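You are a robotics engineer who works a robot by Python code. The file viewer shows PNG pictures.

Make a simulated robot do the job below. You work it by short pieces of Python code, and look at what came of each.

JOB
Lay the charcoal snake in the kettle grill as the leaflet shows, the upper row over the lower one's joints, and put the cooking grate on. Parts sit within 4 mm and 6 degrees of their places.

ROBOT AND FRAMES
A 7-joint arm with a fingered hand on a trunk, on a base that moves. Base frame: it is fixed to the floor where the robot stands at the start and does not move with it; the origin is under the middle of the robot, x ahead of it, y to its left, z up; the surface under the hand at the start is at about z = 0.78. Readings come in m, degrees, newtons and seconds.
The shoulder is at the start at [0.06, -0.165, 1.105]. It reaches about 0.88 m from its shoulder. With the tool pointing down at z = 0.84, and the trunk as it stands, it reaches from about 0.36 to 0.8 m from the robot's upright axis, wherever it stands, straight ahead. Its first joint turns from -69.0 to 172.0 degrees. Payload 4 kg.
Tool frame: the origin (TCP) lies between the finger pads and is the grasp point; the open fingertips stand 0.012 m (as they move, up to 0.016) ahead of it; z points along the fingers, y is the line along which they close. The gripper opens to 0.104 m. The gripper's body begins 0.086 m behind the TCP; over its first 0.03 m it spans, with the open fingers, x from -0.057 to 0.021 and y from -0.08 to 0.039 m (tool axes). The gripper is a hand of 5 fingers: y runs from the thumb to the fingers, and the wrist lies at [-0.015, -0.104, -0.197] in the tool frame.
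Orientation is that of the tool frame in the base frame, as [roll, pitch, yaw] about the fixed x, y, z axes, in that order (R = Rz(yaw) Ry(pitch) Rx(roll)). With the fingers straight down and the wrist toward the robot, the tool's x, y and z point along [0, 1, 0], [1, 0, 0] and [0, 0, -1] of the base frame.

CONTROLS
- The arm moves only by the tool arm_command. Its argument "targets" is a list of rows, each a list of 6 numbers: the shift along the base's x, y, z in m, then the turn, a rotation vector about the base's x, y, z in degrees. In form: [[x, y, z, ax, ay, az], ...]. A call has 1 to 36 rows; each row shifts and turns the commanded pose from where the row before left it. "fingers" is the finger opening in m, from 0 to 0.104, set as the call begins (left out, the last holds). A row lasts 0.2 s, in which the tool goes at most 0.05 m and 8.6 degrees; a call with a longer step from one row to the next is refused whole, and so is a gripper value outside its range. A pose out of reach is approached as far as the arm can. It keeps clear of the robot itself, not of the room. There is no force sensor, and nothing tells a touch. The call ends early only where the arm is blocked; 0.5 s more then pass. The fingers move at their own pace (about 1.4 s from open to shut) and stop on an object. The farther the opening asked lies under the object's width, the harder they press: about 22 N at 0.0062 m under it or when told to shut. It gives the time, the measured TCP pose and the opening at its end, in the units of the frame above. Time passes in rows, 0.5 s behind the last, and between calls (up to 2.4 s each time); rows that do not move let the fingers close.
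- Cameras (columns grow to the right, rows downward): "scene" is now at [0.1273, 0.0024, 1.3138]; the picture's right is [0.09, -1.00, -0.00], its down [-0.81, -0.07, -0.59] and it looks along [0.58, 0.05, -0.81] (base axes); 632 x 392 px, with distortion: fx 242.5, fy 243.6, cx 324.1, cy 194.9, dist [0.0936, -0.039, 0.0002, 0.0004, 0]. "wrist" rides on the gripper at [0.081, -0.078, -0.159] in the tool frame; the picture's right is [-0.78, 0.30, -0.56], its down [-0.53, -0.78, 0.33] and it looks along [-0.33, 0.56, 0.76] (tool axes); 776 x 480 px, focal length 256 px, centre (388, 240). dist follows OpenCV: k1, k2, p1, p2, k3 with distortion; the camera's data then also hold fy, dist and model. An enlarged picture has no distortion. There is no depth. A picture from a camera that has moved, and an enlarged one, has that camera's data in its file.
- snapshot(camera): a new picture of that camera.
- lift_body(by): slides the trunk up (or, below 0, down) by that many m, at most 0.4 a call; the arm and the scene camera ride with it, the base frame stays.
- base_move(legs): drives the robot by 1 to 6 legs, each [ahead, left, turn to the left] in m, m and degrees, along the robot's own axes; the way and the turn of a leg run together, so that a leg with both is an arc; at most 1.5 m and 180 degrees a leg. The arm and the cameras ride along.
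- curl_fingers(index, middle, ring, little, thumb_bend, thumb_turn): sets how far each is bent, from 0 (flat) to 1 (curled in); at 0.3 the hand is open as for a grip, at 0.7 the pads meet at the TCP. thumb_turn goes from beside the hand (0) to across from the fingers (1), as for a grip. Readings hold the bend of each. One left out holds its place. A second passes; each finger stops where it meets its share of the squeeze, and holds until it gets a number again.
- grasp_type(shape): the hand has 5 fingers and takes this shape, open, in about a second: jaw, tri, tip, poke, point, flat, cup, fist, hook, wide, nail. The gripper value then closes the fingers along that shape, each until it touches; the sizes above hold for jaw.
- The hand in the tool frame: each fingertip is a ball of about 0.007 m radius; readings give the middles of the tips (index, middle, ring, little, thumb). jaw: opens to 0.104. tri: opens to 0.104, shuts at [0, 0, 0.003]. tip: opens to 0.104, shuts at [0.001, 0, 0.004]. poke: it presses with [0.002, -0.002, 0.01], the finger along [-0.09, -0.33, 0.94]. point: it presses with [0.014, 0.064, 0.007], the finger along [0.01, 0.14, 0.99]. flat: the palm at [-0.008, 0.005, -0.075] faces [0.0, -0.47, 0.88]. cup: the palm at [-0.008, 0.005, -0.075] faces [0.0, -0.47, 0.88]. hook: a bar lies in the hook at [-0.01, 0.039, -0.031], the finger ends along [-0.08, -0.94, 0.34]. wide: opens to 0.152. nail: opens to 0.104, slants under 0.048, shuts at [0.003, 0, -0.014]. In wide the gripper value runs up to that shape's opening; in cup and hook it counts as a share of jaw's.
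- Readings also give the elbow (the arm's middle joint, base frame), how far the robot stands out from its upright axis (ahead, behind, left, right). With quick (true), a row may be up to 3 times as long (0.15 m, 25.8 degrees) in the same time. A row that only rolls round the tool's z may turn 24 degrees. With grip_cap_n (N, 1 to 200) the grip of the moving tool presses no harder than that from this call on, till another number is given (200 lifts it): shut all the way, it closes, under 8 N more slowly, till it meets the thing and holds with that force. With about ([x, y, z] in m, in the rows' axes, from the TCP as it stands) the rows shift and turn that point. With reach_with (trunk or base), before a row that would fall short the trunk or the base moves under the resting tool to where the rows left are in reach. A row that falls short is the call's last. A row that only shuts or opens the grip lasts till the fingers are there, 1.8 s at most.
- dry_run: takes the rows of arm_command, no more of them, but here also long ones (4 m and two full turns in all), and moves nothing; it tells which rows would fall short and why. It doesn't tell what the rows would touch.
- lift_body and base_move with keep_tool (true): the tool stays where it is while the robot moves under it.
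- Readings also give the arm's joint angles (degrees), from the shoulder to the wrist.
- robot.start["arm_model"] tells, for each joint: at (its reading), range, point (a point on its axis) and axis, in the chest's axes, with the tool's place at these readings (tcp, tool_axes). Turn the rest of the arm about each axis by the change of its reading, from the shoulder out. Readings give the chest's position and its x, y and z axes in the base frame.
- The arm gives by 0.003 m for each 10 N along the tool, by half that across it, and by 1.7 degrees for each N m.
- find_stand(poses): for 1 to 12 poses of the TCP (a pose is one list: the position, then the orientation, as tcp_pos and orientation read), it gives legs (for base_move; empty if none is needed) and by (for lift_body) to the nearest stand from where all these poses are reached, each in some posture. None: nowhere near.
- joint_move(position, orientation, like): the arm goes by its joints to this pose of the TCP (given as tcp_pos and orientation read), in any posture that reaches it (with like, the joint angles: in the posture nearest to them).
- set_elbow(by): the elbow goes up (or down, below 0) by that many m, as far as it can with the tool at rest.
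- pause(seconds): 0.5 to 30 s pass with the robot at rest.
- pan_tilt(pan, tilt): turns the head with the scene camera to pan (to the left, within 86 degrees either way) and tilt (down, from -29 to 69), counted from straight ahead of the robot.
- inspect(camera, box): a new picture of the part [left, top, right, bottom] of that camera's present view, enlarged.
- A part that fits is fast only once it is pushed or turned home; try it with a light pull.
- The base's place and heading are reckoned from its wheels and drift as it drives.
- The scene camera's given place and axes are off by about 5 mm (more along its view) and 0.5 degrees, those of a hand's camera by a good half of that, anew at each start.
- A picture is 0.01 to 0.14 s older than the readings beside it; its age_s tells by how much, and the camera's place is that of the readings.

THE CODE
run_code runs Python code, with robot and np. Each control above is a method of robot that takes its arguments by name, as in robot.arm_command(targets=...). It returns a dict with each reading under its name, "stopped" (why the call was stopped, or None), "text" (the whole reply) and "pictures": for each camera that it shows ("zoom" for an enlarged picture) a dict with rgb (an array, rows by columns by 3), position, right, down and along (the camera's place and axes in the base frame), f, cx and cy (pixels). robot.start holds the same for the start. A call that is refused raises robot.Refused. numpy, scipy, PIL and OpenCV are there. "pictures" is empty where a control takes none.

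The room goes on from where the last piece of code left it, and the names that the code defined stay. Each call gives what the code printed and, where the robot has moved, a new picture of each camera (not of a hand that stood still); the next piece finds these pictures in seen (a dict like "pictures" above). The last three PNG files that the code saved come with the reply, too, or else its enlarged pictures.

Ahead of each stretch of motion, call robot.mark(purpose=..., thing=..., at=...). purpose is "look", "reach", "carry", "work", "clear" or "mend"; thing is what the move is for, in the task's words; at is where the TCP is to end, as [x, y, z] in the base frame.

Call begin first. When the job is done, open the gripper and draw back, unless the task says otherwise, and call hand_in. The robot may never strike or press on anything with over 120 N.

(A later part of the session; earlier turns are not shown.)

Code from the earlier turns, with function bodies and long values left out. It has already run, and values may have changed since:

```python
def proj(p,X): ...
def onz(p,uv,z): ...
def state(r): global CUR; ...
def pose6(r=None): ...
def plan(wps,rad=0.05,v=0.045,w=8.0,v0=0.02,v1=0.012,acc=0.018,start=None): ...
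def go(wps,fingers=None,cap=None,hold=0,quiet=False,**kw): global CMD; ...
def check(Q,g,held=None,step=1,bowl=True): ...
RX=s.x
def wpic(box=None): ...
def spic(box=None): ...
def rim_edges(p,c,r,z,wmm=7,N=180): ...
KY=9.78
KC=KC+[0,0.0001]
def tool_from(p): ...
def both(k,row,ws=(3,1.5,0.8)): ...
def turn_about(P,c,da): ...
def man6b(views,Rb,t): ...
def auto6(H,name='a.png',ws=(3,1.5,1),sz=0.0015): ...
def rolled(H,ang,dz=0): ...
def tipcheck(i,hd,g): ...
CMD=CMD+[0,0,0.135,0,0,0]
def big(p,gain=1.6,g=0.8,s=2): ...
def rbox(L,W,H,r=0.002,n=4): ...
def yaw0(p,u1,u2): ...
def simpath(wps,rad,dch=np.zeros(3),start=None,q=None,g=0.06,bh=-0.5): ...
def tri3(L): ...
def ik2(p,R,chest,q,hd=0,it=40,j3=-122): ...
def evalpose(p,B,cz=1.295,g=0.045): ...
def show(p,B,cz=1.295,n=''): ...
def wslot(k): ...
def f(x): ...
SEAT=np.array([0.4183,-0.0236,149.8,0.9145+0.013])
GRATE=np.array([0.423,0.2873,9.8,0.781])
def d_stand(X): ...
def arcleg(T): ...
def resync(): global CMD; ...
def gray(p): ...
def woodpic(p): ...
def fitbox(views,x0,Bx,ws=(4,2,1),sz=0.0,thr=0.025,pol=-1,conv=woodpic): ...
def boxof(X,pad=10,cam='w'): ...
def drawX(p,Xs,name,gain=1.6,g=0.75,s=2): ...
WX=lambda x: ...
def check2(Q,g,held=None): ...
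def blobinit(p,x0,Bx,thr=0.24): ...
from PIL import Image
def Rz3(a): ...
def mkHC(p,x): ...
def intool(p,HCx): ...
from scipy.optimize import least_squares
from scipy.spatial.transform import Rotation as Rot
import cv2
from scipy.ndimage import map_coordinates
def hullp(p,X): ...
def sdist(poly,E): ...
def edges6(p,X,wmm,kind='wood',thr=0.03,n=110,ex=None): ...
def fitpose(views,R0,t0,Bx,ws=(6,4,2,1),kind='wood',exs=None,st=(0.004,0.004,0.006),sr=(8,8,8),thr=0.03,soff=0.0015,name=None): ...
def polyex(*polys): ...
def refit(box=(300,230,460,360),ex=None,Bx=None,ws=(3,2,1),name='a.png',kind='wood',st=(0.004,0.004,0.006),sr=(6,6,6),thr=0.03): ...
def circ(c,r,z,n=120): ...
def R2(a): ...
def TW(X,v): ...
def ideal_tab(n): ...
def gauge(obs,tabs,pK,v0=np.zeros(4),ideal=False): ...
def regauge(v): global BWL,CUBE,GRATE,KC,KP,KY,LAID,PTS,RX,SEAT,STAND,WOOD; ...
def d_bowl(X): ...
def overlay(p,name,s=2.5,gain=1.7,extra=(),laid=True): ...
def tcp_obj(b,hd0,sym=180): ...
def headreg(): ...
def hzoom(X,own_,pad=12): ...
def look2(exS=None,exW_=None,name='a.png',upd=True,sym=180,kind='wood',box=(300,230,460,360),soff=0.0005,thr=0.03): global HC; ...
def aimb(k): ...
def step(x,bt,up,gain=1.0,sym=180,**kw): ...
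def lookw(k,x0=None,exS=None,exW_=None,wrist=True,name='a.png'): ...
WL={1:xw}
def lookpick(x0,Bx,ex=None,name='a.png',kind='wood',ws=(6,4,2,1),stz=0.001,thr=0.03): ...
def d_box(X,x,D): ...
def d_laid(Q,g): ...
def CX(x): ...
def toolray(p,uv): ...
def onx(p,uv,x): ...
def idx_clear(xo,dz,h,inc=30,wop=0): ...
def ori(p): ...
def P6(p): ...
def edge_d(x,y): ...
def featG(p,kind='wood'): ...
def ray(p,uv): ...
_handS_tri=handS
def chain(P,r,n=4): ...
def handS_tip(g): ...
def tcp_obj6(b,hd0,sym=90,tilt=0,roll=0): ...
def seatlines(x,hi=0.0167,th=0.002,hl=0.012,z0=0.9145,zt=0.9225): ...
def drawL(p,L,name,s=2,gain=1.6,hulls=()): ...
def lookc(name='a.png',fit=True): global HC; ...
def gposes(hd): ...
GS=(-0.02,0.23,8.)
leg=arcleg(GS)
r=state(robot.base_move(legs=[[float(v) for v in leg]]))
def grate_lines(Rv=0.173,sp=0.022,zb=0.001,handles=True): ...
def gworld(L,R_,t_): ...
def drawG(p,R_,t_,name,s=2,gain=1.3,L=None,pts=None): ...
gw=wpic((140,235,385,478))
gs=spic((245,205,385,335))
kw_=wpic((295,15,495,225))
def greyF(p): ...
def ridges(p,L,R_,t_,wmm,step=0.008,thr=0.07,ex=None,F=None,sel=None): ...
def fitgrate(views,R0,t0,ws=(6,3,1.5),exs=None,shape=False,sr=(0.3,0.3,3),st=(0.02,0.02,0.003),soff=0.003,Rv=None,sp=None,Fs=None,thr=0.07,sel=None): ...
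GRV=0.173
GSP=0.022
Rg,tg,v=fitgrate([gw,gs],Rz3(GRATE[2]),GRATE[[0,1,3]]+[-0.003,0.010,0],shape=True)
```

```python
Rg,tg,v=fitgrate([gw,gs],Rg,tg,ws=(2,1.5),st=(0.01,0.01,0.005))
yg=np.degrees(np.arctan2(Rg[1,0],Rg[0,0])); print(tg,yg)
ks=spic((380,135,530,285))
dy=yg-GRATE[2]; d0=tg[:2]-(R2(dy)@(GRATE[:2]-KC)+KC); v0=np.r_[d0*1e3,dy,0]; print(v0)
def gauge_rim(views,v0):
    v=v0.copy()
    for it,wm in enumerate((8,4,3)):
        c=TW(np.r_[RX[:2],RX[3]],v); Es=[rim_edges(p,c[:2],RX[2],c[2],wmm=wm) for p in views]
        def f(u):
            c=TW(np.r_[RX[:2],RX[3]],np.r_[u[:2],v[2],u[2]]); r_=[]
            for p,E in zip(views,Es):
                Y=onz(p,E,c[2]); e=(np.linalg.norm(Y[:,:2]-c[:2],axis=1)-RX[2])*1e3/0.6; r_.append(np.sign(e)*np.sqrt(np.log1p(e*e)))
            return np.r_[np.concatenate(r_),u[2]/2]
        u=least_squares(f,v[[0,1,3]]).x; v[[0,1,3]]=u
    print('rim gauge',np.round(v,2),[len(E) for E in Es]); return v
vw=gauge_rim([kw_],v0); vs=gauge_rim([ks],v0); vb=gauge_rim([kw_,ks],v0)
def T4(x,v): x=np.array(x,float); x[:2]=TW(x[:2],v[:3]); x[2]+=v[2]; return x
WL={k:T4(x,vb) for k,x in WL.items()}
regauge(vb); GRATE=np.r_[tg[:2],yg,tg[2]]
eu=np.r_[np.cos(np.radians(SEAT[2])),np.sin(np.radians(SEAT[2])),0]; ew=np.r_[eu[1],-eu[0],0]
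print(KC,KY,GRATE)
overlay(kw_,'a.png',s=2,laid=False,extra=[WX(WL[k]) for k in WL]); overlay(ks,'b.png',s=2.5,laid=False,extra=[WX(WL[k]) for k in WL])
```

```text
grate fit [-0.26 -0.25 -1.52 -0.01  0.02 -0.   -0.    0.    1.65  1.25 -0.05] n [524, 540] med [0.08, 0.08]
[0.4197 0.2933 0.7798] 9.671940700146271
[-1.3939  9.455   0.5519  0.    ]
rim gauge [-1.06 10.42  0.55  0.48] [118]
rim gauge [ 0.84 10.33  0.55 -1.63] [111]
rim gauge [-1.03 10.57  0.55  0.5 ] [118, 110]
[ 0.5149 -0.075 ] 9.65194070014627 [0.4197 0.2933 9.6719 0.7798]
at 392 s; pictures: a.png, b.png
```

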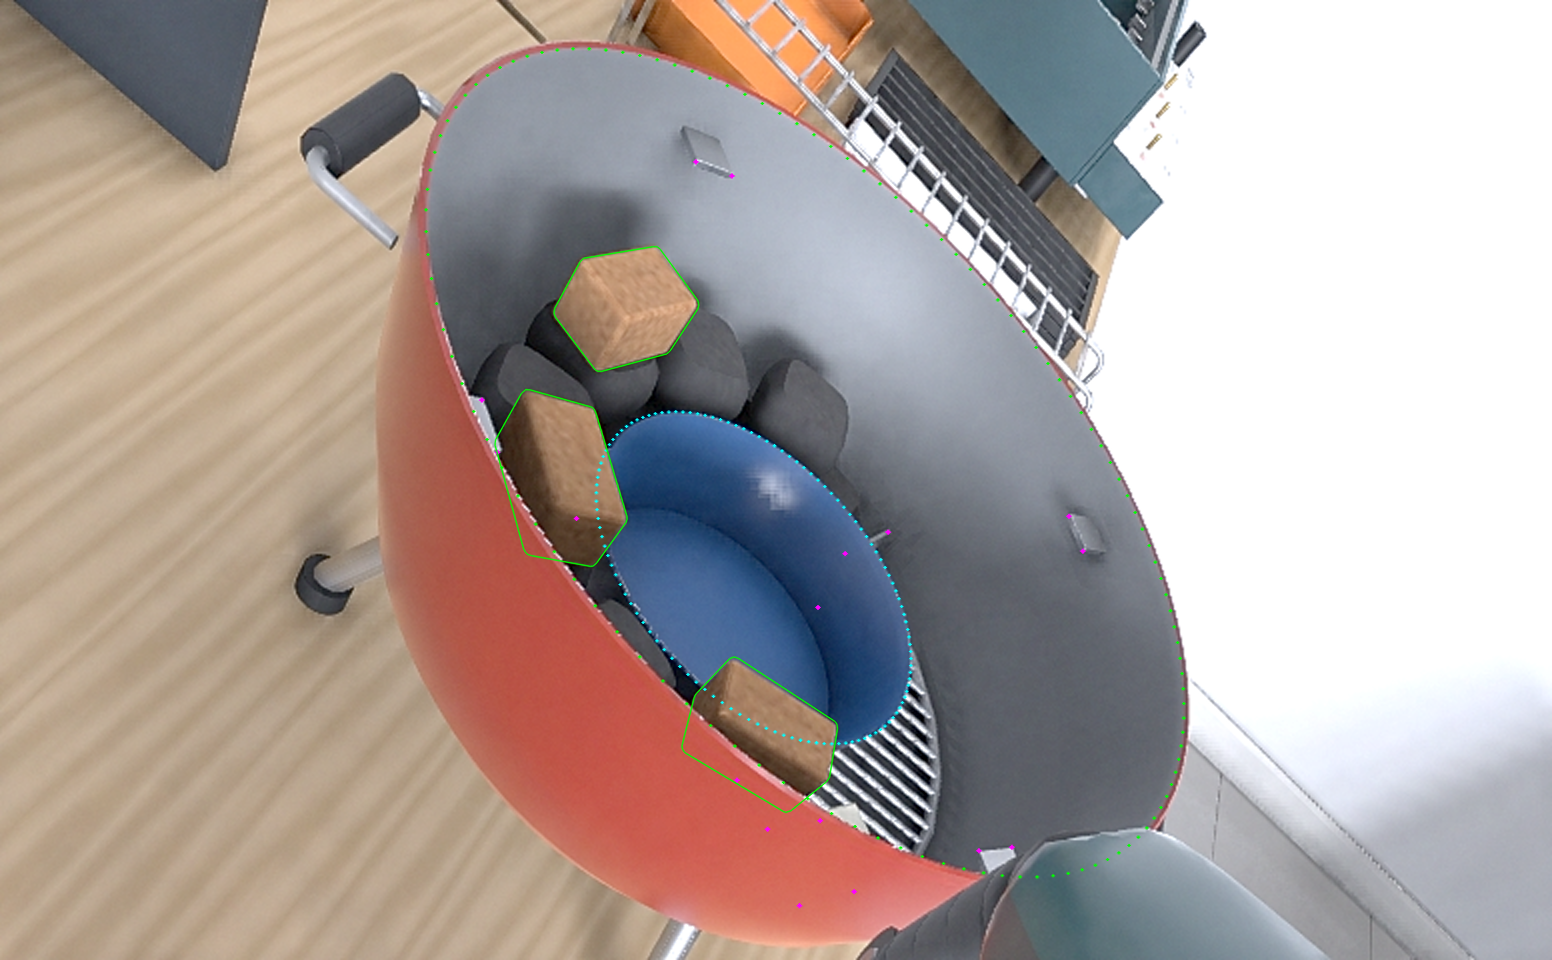

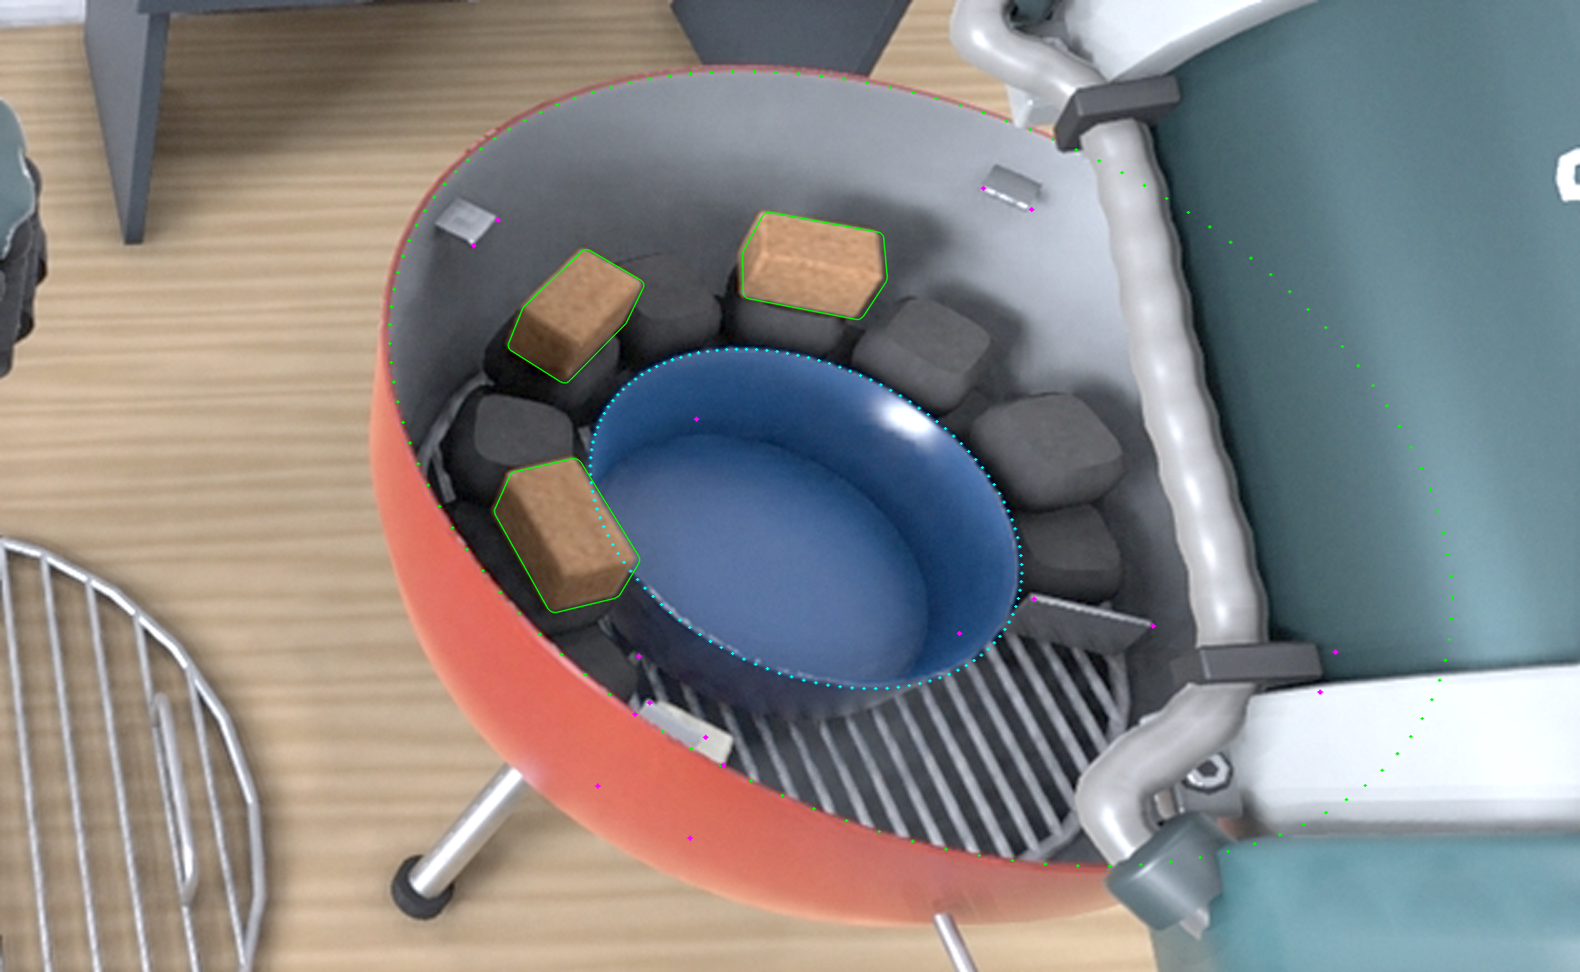

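```python
handS=_handS_tri
hdG=yg-90
pG=np.r_[tg[:2]+0.0007*np.r_[np.cos(np.radians(hdG)),np.sin(np.radians(hdG))],0.7875,hdG,0.5,0]
hov=pG+[0.001,-0.001,0.022,0,0,0]
Q=plan([hov],start=CMD,v1=0.012); ok=check(Q,0.05,None); check(plan([pG,pG+[0,0.01,0.28,0,0,0],np.r_[KC,1.07,hdG,0.5,0],np.r_[KC,1.025,hdG,0.5,0]],start=CMD,rad=0.02)[:36],0.05,None)
if ok:
    r=state(robot.grasp_type(shape='tri'))
    r=go([hov],fingers=0.050,cap=200,v1=0.012)
    print(CUR['finger_gap'],CUR['fingertips'],CUR['chest position'])
```

```text
rows 10 ik 0 hand 131 arm 120 held 1000 bowl 237 | every row is in reach | q [  77.   -3. -128.   76.  -99.   89.   -4.]
rows 25 ik 0 hand 22 arm 123 held 1000 bowl 68 | every row is in reach | q [ 108.   60. -127.  108. -114.   94.  -43.]
at [  0.4202   0.2941   0.8055 -80.1017   1.       0.1   ] err mm [-0.6  2.5 -4. ] [0.2 0.5 0.1] gap 0.0491 q [72.0, -1.2, -121.4, 75.4, -106.3, 94.4, -5.1] elb [0.3799, 0.1338, 1.1851] t 396.4
0.0491 [[0.0096, 0.0322, 0.0042], [-0.0082, 0.0318, 0.0036], [-0.025, -0.0069, -0.0552], [-0.036, -0.0085, -0.0626], [-0.0002, -0.0326, 0.0031]] [-0.0119, 0.2167, 1.2967]
at 396 s; pictures: scene, wrist
```

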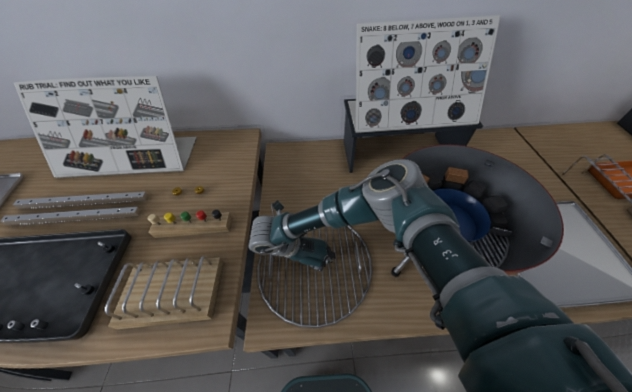

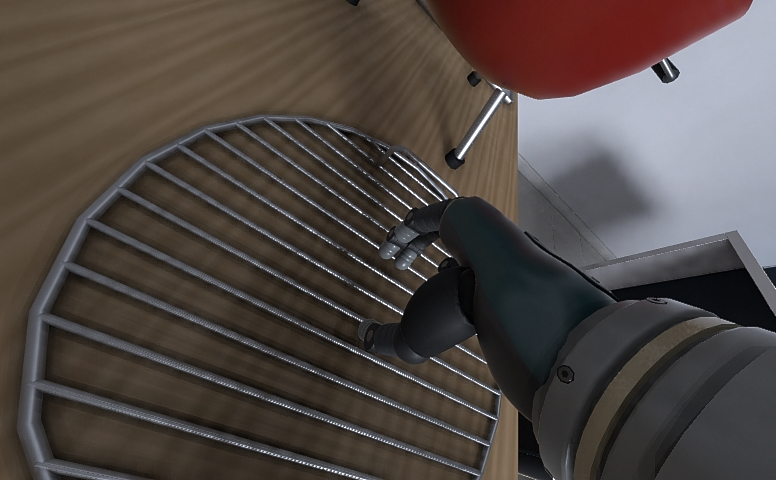

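```python
HANDPOLY=[(372,262),(378,238),(405,205),(450,192),(485,195),(776,300),(776,480),(520,480),(520,420),(475,345),(420,372),(352,352),(352,312),(398,312),(415,275)]
def exfull(p,poly=HANDPOLY):
    pf=wpic(); 
    P_=proj(p,pf['position']+0.2*ray(pf,np.array(poly,float))); return polyex(P_)
def gintool(R0,t0,box=(15,100,520,480),name='a.png',ws=(3,1.5),sr=(1,1,2),st=(0.005,0.005,0.005)):
    p=wpic(box); R_,t_,v=fitgrate([p],R0,t0,ws=ws,exs=[exfull(p)],sr=sr,st=st)
    to,Rt=tool_from(p); tips=np.array(CUR['fingertips'])[[0,1,4]]@Rt.T+to
    print('TCP in grate frame',np.round(R_.T@(to-t_)*1e3,2),'tool axes',np.round(np.degrees(Rot.from_matrix(R_.T@Rt@np.array([[1,0,0],[0,-1,0],[0,0,-1.]])).as_rotvec()),2))
    print('tips (along bars, across, above ring centre)',np.round((tips-t_)@R_*1e3,1).tolist())
    if name: drawG(p,R_,t_,name)
    return R_,t_,p
Rg,tg,p=gintool(Rg,tg); print(tg)
```

```text
grate fit [-0.69  0.79  1.18 -0.18  0.06  0.08  0.   -0.  ] n [327] med [0.05]
TCP in grate frame [ 1.06  0.79 25.14] tool axes [-0.88 -0.06  0.2 ]
tips (along bars, across, above ring centre) [[10.8, -31.4, 21.4], [-7.0, -31.1, 22.0], [0.8, 33.3, 21.5]]
[0.419  0.2941 0.781 ]
at 396 s; pictures: a.png
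```

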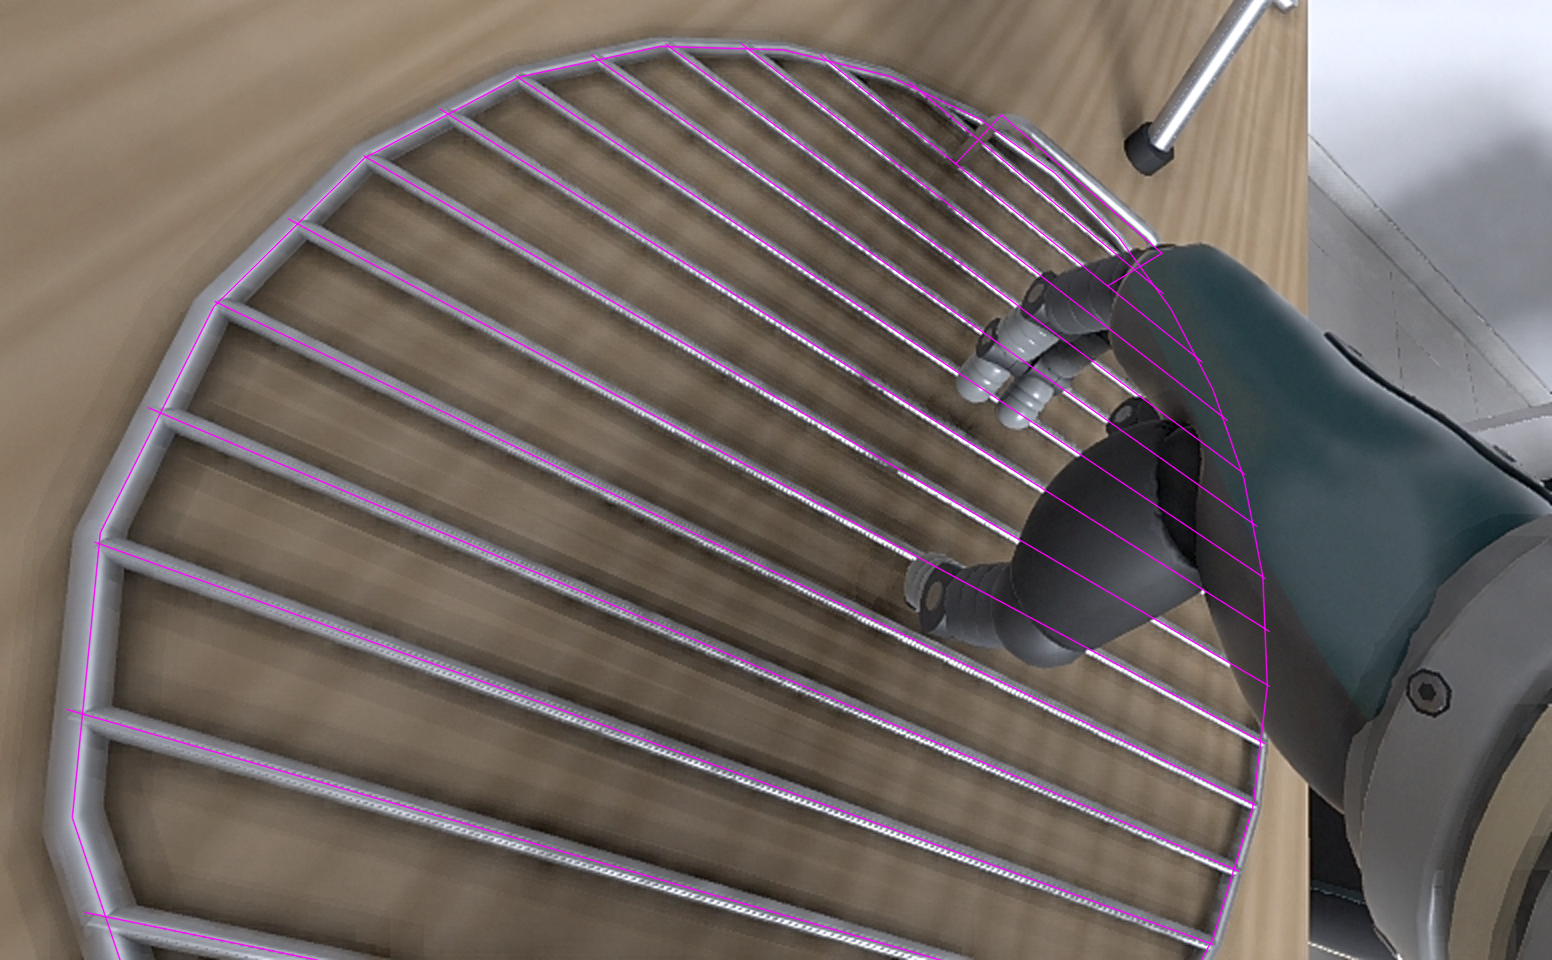

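```python
t=CMD.copy(); t[:3]+=Rg@np.r_[-0.001,-0.0009,0]+[0,0,-0.0165]; t[3]-=0.2
r=go([t],v=0.008,v0=0.008,v1=0.004)
Rg,tg,p=gintool(Rg,tg,name=None); print(tg,CUR['fingertips'])
pz_=wpic((335,225,445,360)); im=np.clip(255*(pz_['rgb']/255.*1.8)**0.8,0,255).astype(np.uint8); Image.fromarray(im).resize((1552,960),Image.LANCZOS).save('a.png')
```

```text
at [  0.4183   0.2933   0.7916 -80.4984   0.9     -0.1   ] err mm [-1.7  2.7 -1.4] [ 0.   0.4 -0.1] gap 0.0488 q [70.4, -1.6, -122.0, 73.2, -106.8, 93.2, -5.5] elb [0.3766, 0.1335, 1.1739] t 397.4
grate fit [ 0.46  0.05 -1.59  0.19  0.01 -0.09  0.   -0.  ] n [314] med [0.05]
TCP in grate frame [ 0.11 -0.33 11.66] tool axes [-0.8  -0.02 -0.3 ]
tips (along bars, across, above ring centre) [[9.5, -32.6, 7.9], [-8.3, -32.1, 8.5], [-0.0, 31.9, 8.4]]
[0.4195 0.2942 0.7794] [[0.0096, 0.0322, 0.0042], [-0.0082, 0.0318, 0.0036], [-0.025, -0.0069, -0.0552], [-0.036, -0.0085, -0.0626], [-0.0003, -0.0323, 0.0028]]
at 397 s; pictures: scene, wrist, a.png
```

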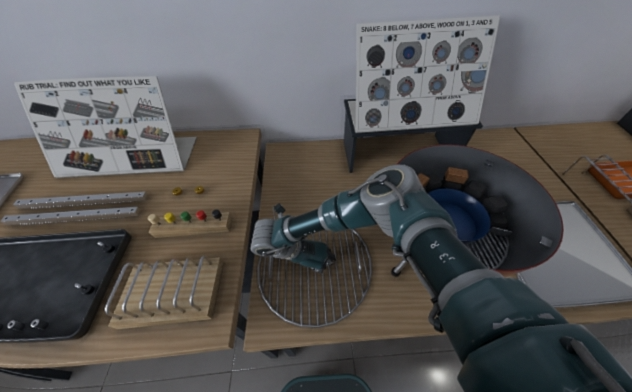

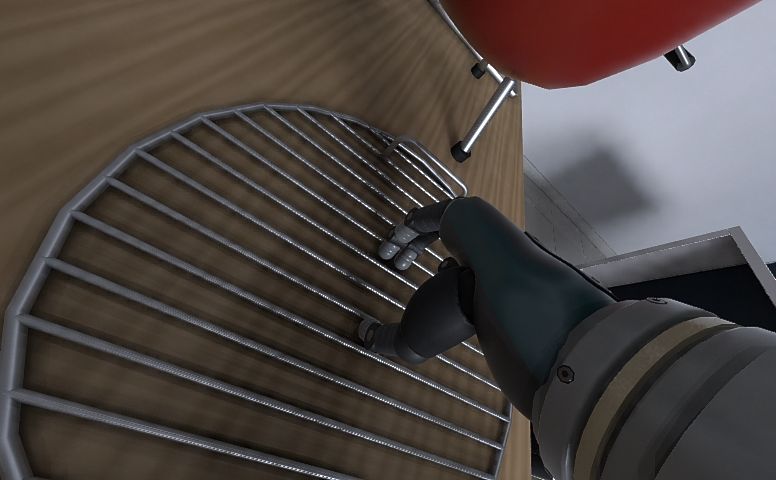

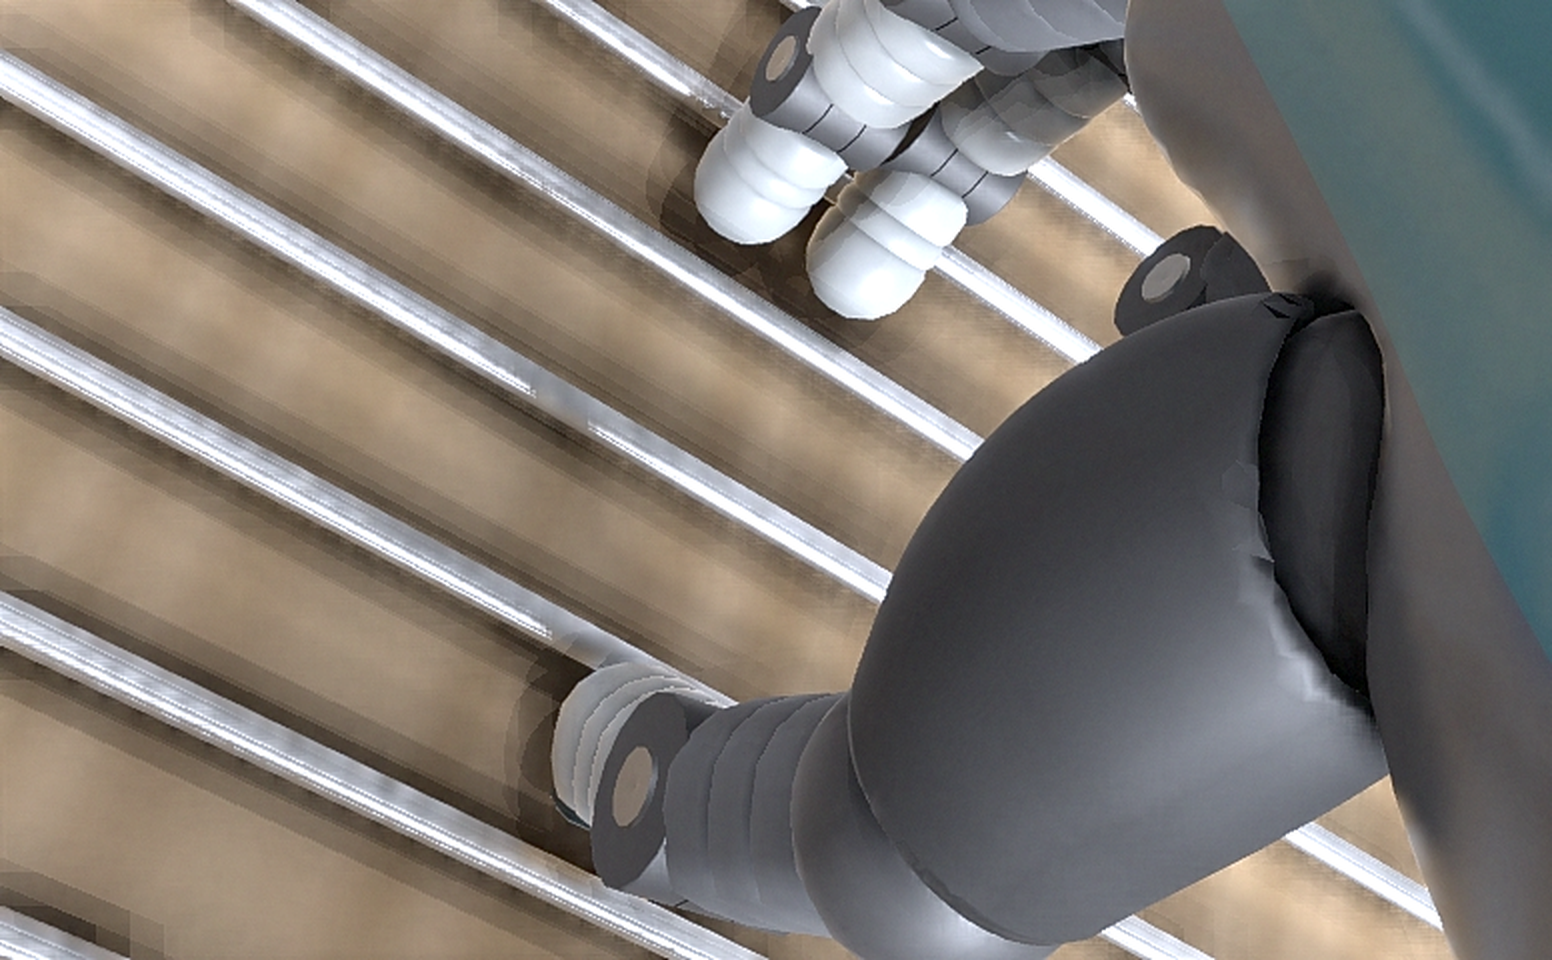

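```python
t=CMD.copy(); t[2]-=0.0058
r=go([t],v=0.003,v0=0.003,v1=0.003)
Rg,tg,p=gintool(Rg,tg,name=None); print(tg,CUR['fingertips'])
pz_=wpic((335,225,445,360)); im=np.clip(255*(pz_['rgb']/255.*1.8)**0.8,0,255).astype(np.uint8); Image.fromarray(im).resize((1552,960),Image.LANCZOS).save('a.png')
```

```text
at [  0.42     0.2934   0.7925 -80.5007   0.2      0.2   ] err mm [-0.   2.8  5.3] [ 0.  -0.3  0.2] gap 0.05 q [68.7, -0.3, -119.0, 73.2, -109.9, 94.6, -6.4] elb [0.3746, 0.1293, 1.167] t 398.2
grate fit [-0.85 -1.42  1.63 -0.01 -0.03  0.01 -0.    0.  ] n [314] med [0.05]
TCP in grate frame [ 1.03  0.   11.23] tool axes [-0.09 -0.24 -0.27]
tips (along bars, across, above ring centre) [[10.5, -32.3, 7.1], [-7.3, -31.8, 7.6], [-0.0, 32.2, 8.4]]
[0.4187 0.2927 0.7811] [[0.0096, 0.0322, 0.0042], [-0.0082, 0.0318, 0.0036], [-0.025, -0.0069, -0.0552], [-0.036, -0.0085, -0.0626], [-0.0012, -0.0322, 0.0028]]
at 398 s; pictures: scene, wrist, a.png
```

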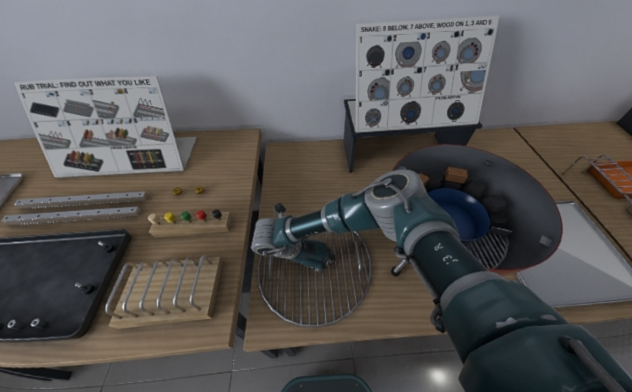

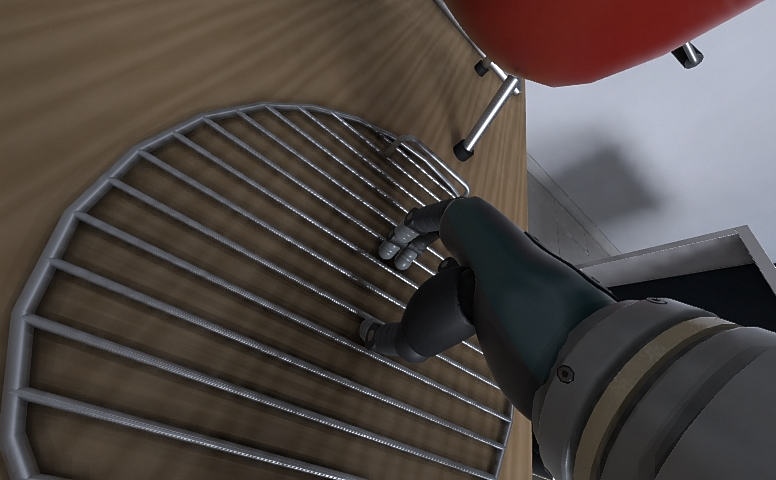

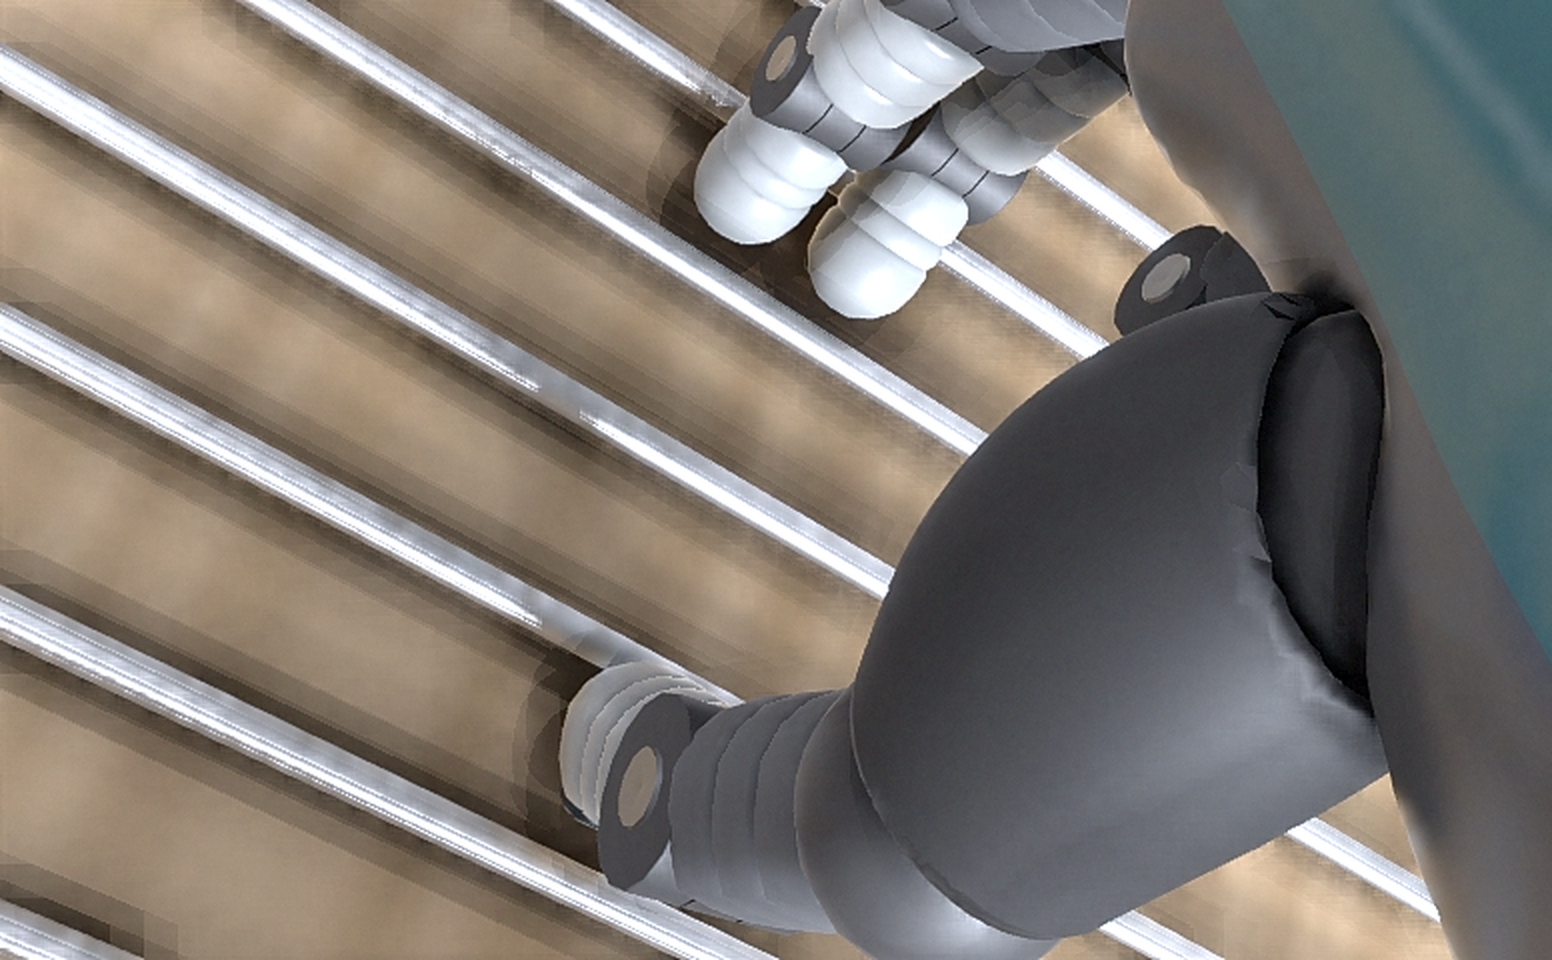

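```python
ph=spic((305,245,345,278))
im=np.clip(255*(ph['rgb']/255.*1.8)**0.8,0,255).astype(np.uint8); Image.fromarray(im).resize((1580,972),Image.LANCZOS).save('b.png')
def circles(p,S,name,gain=1.8,s=2,extra=None):
    im=np.clip(255*(p['rgb']/255.*gain)**0.75,0,255).astype(np.uint8); im=cv2.resize(im,None,fx=s,fy=s,interpolation=cv2.INTER_CUBIC)
    for c,rad,col in S:
        d=c-p['position']; d/=np.linalg.norm(d); e1=np.cross(d,[0,0,1]); e1/=np.linalg.norm(e1); e2=np.cross(d,e1)
        a=np.linspace(0,2*np.pi,60); X=c+rad*(np.cos(a)[:,None]*e1+np.sin(a)[:,None]*e2)
        cv2.polylines(im,[np.round(((proj(p,X)+.5)*s-.5)*16).astype(np.int32)],True,col,1,cv2.LINE_AA,4)
    Image.fromarray(im).save(name)
pt=wpic((345,305,405,360)); to,Rt=tool_from(pt); tips=np.array(CUR['fingertips'])[[0,1,4]]@Rt.T+to
circles(pt,[(tips[2],0.007,(0,255,0))],'a.png',gain=2.5)
pi_=wpic((365,228,430,280)); circles(pi_,[(tips[0],0.007,(0,255,0)),(tips[1],0.007,(0,255,0))],'c.png',gain=2)
```

```text
at 398 s; pictures: b.png, a.png, c.png
```

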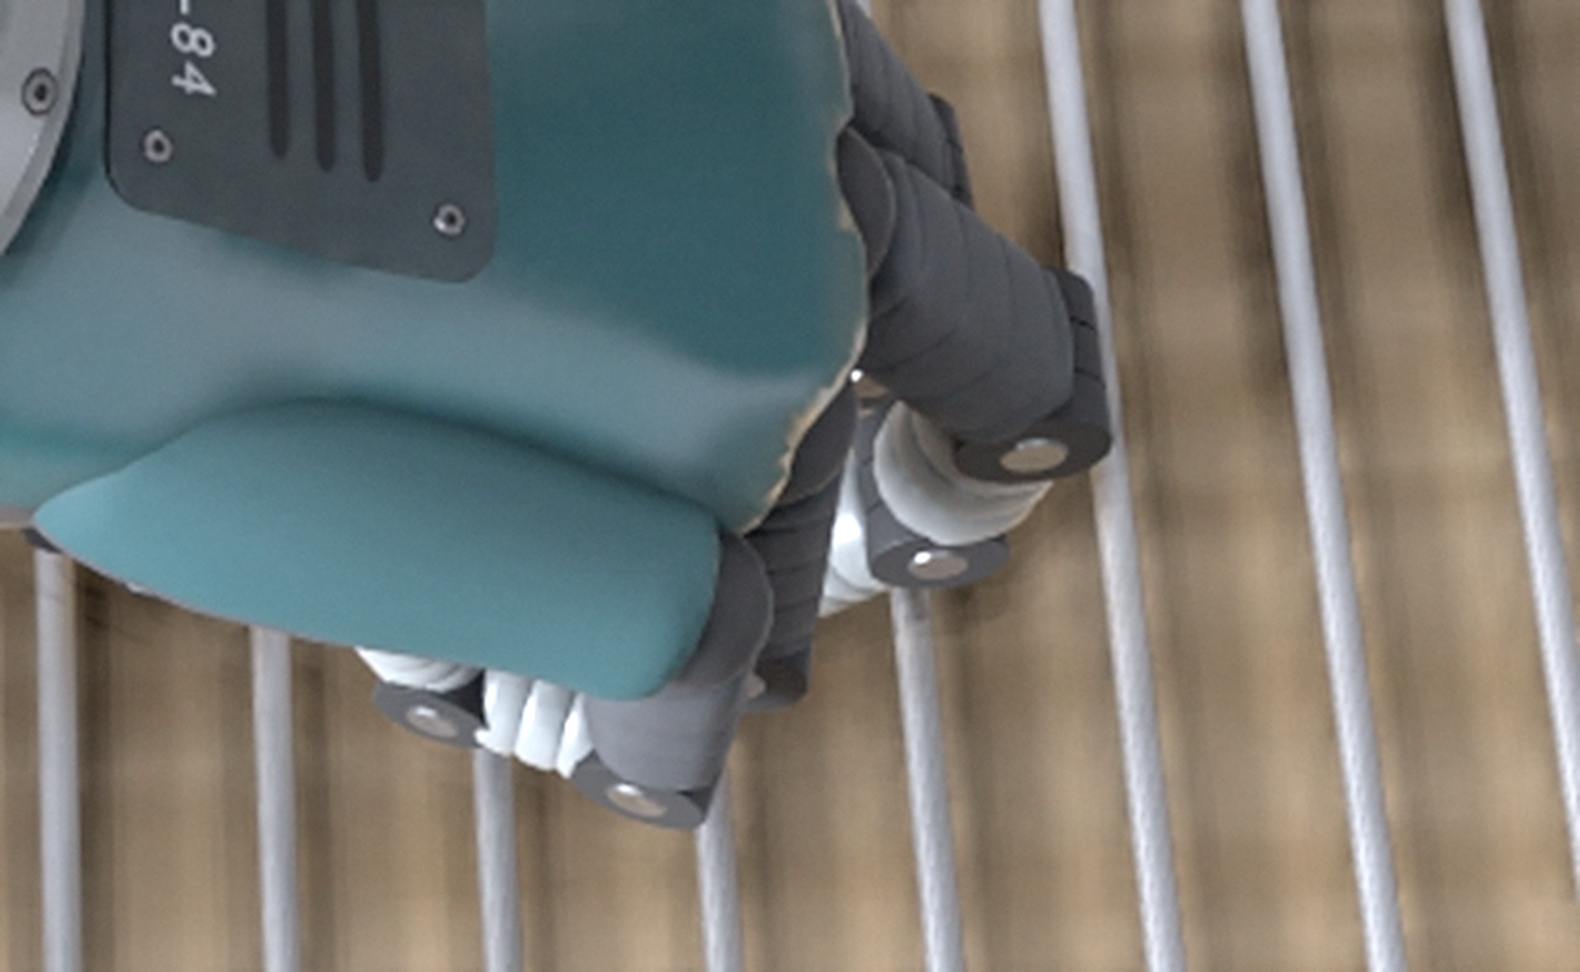

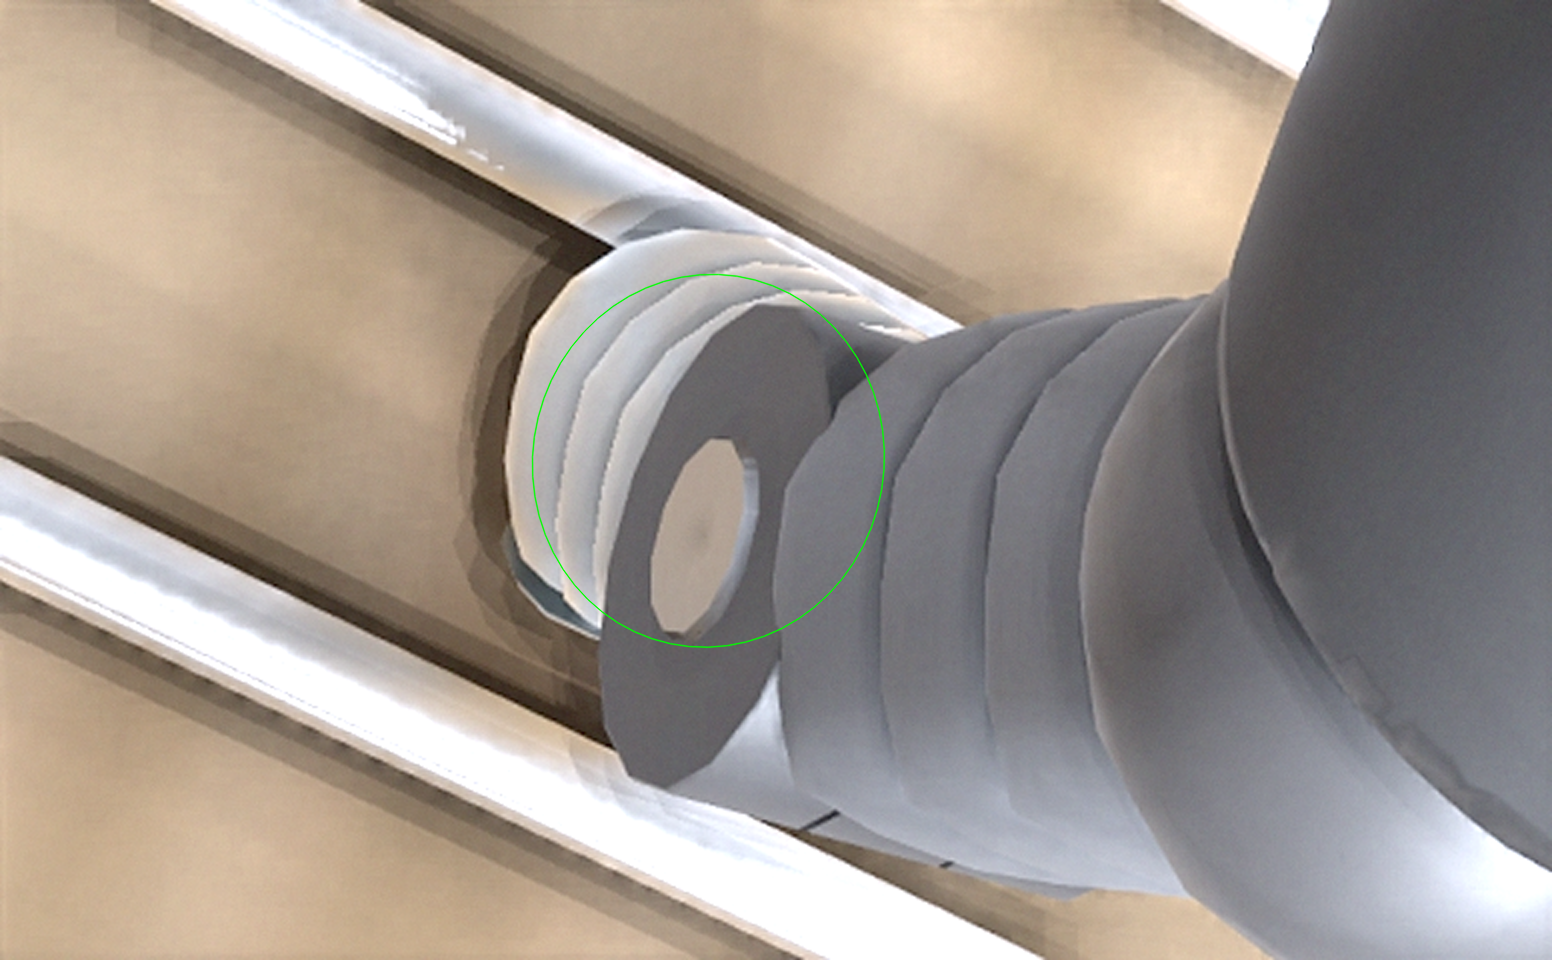

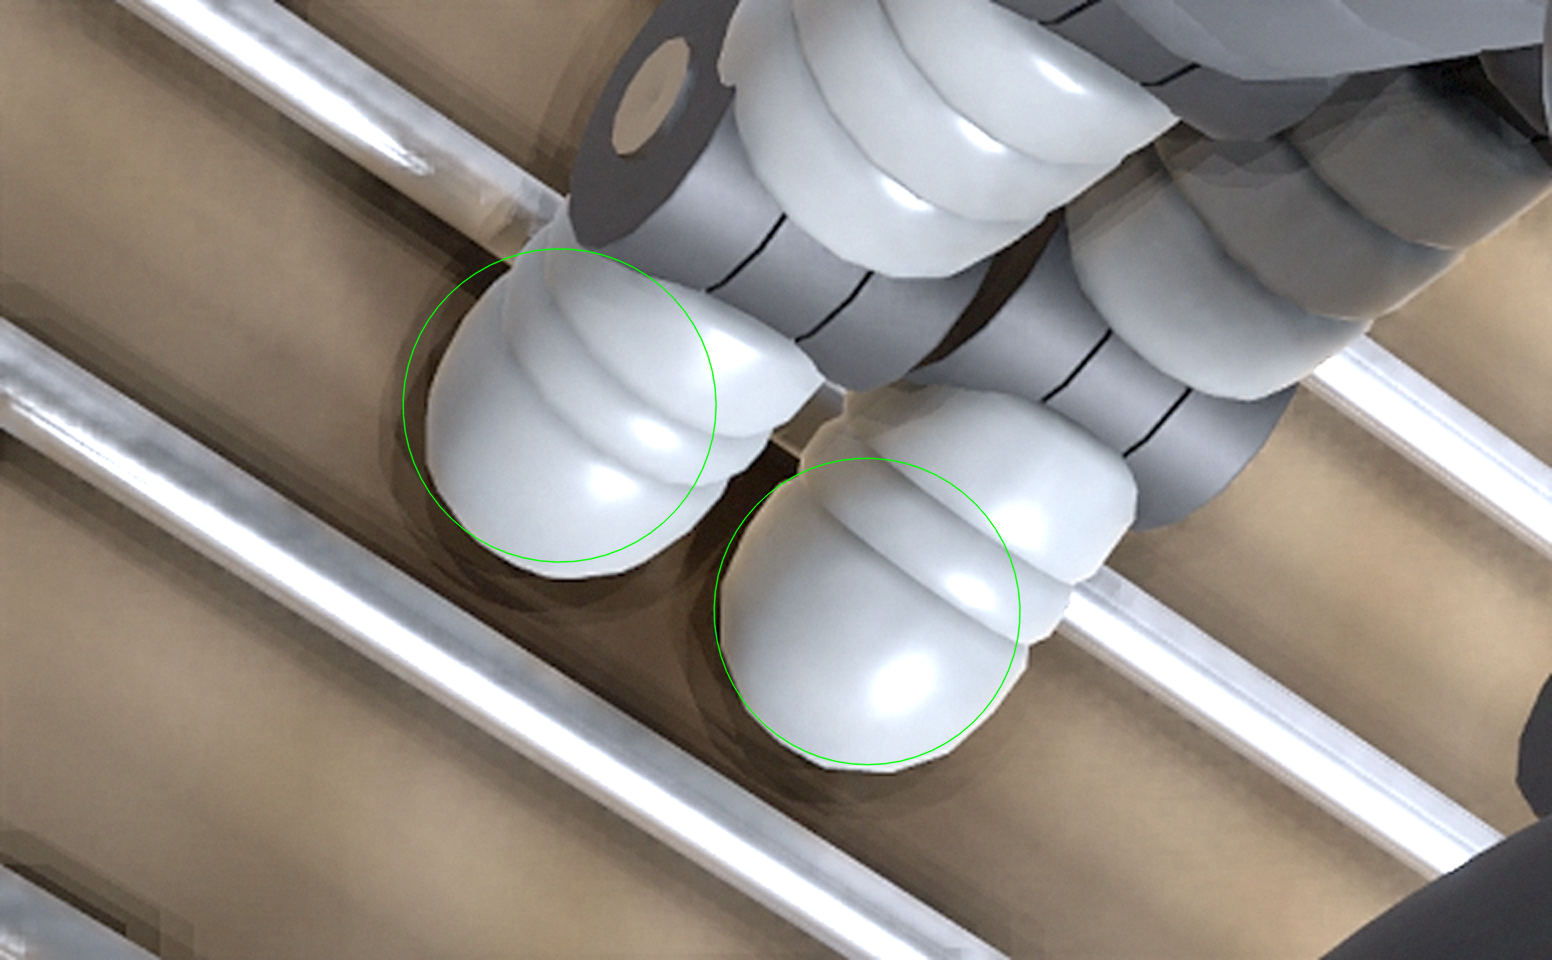

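```python
t=CMD.copy(); t[2]+=0.005
r=go([t],v=0.005,v0=0.005,v1=0.005)
Rg,tg,p=gintool(Rg,tg,name=None)
r=state(robot.arm_command(targets=[[0]*6]*4,fingers=0.0,grip_cap_n=200))
print(CUR['finger_gap'],CUR['fingertips'],CUR['bend'],pose6(CUR),CUR['clock'])
Rg,tg,p=gintool(Rg,tg,name=None)
def closeup(name='a.png'):
    pz_=wpic((335,225,445,360)); im=np.clip(255*(pz_['rgb']/255.*1.8)**0.8,0,255).astype(np.uint8); Image.fromarray(im).resize((1552,960),Image.LANCZOS).save(name); return pz_
cu0=closeup()
```

```text
at [  0.4192   0.2919   0.7911 -80.4      0.4      0.    ] err mm [-0.8  1.3 -1.1] [ 0.1 -0.1  0. ] gap 0.0505 q [68.8, -0.2, -119.0, 73.5, -109.7, 94.8, -6.3] elb [0.3764, 0.1253, 1.1639] t 398.8
grate fit [ 0.38  0.84 -0.03 -0.09 -0.   -0.01 -0.    0.  ] n [313] med [0.05]
TCP in grate frame [ 1.05 -1.05 11.26] tool axes [-0.18 -0.07 -0.27]
tips (along bars, across, above ring centre) [[10.5, -33.3, 7.2], [-7.3, -32.8, 7.8], [-0.5, 32.3, 8.3]]
0.0423 [[0.0084, 0.0279, 0.0038], [-0.0099, 0.0284, 0.0032], [-0.0251, -0.0062, -0.0582], [-0.036, -0.0073, -0.0636], [0.0001, -0.0278, 0.0023]] [0.54, 0.54, 0.97, 0.98, 0.54, 1.0] [  0.4195   0.2952   0.793  -80.501    0.6      0.1   ] 401.1
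grate fit [ 1.08  0.05 -1.66  0.08  0.    0.03 -0.    0.  ] n [308] med [0.05]
TCP in grate frame [ 0.78  1.63 11.55] tool axes [-0.52 -0.07 -0.23]
tips (along bars, across, above ring centre) [[9.1, -26.3, 8.0], [-9.2, -26.8, 8.6], [1.0, 29.4, 9.0]]
at 401 s; pictures: scene, wrist, a.png
```

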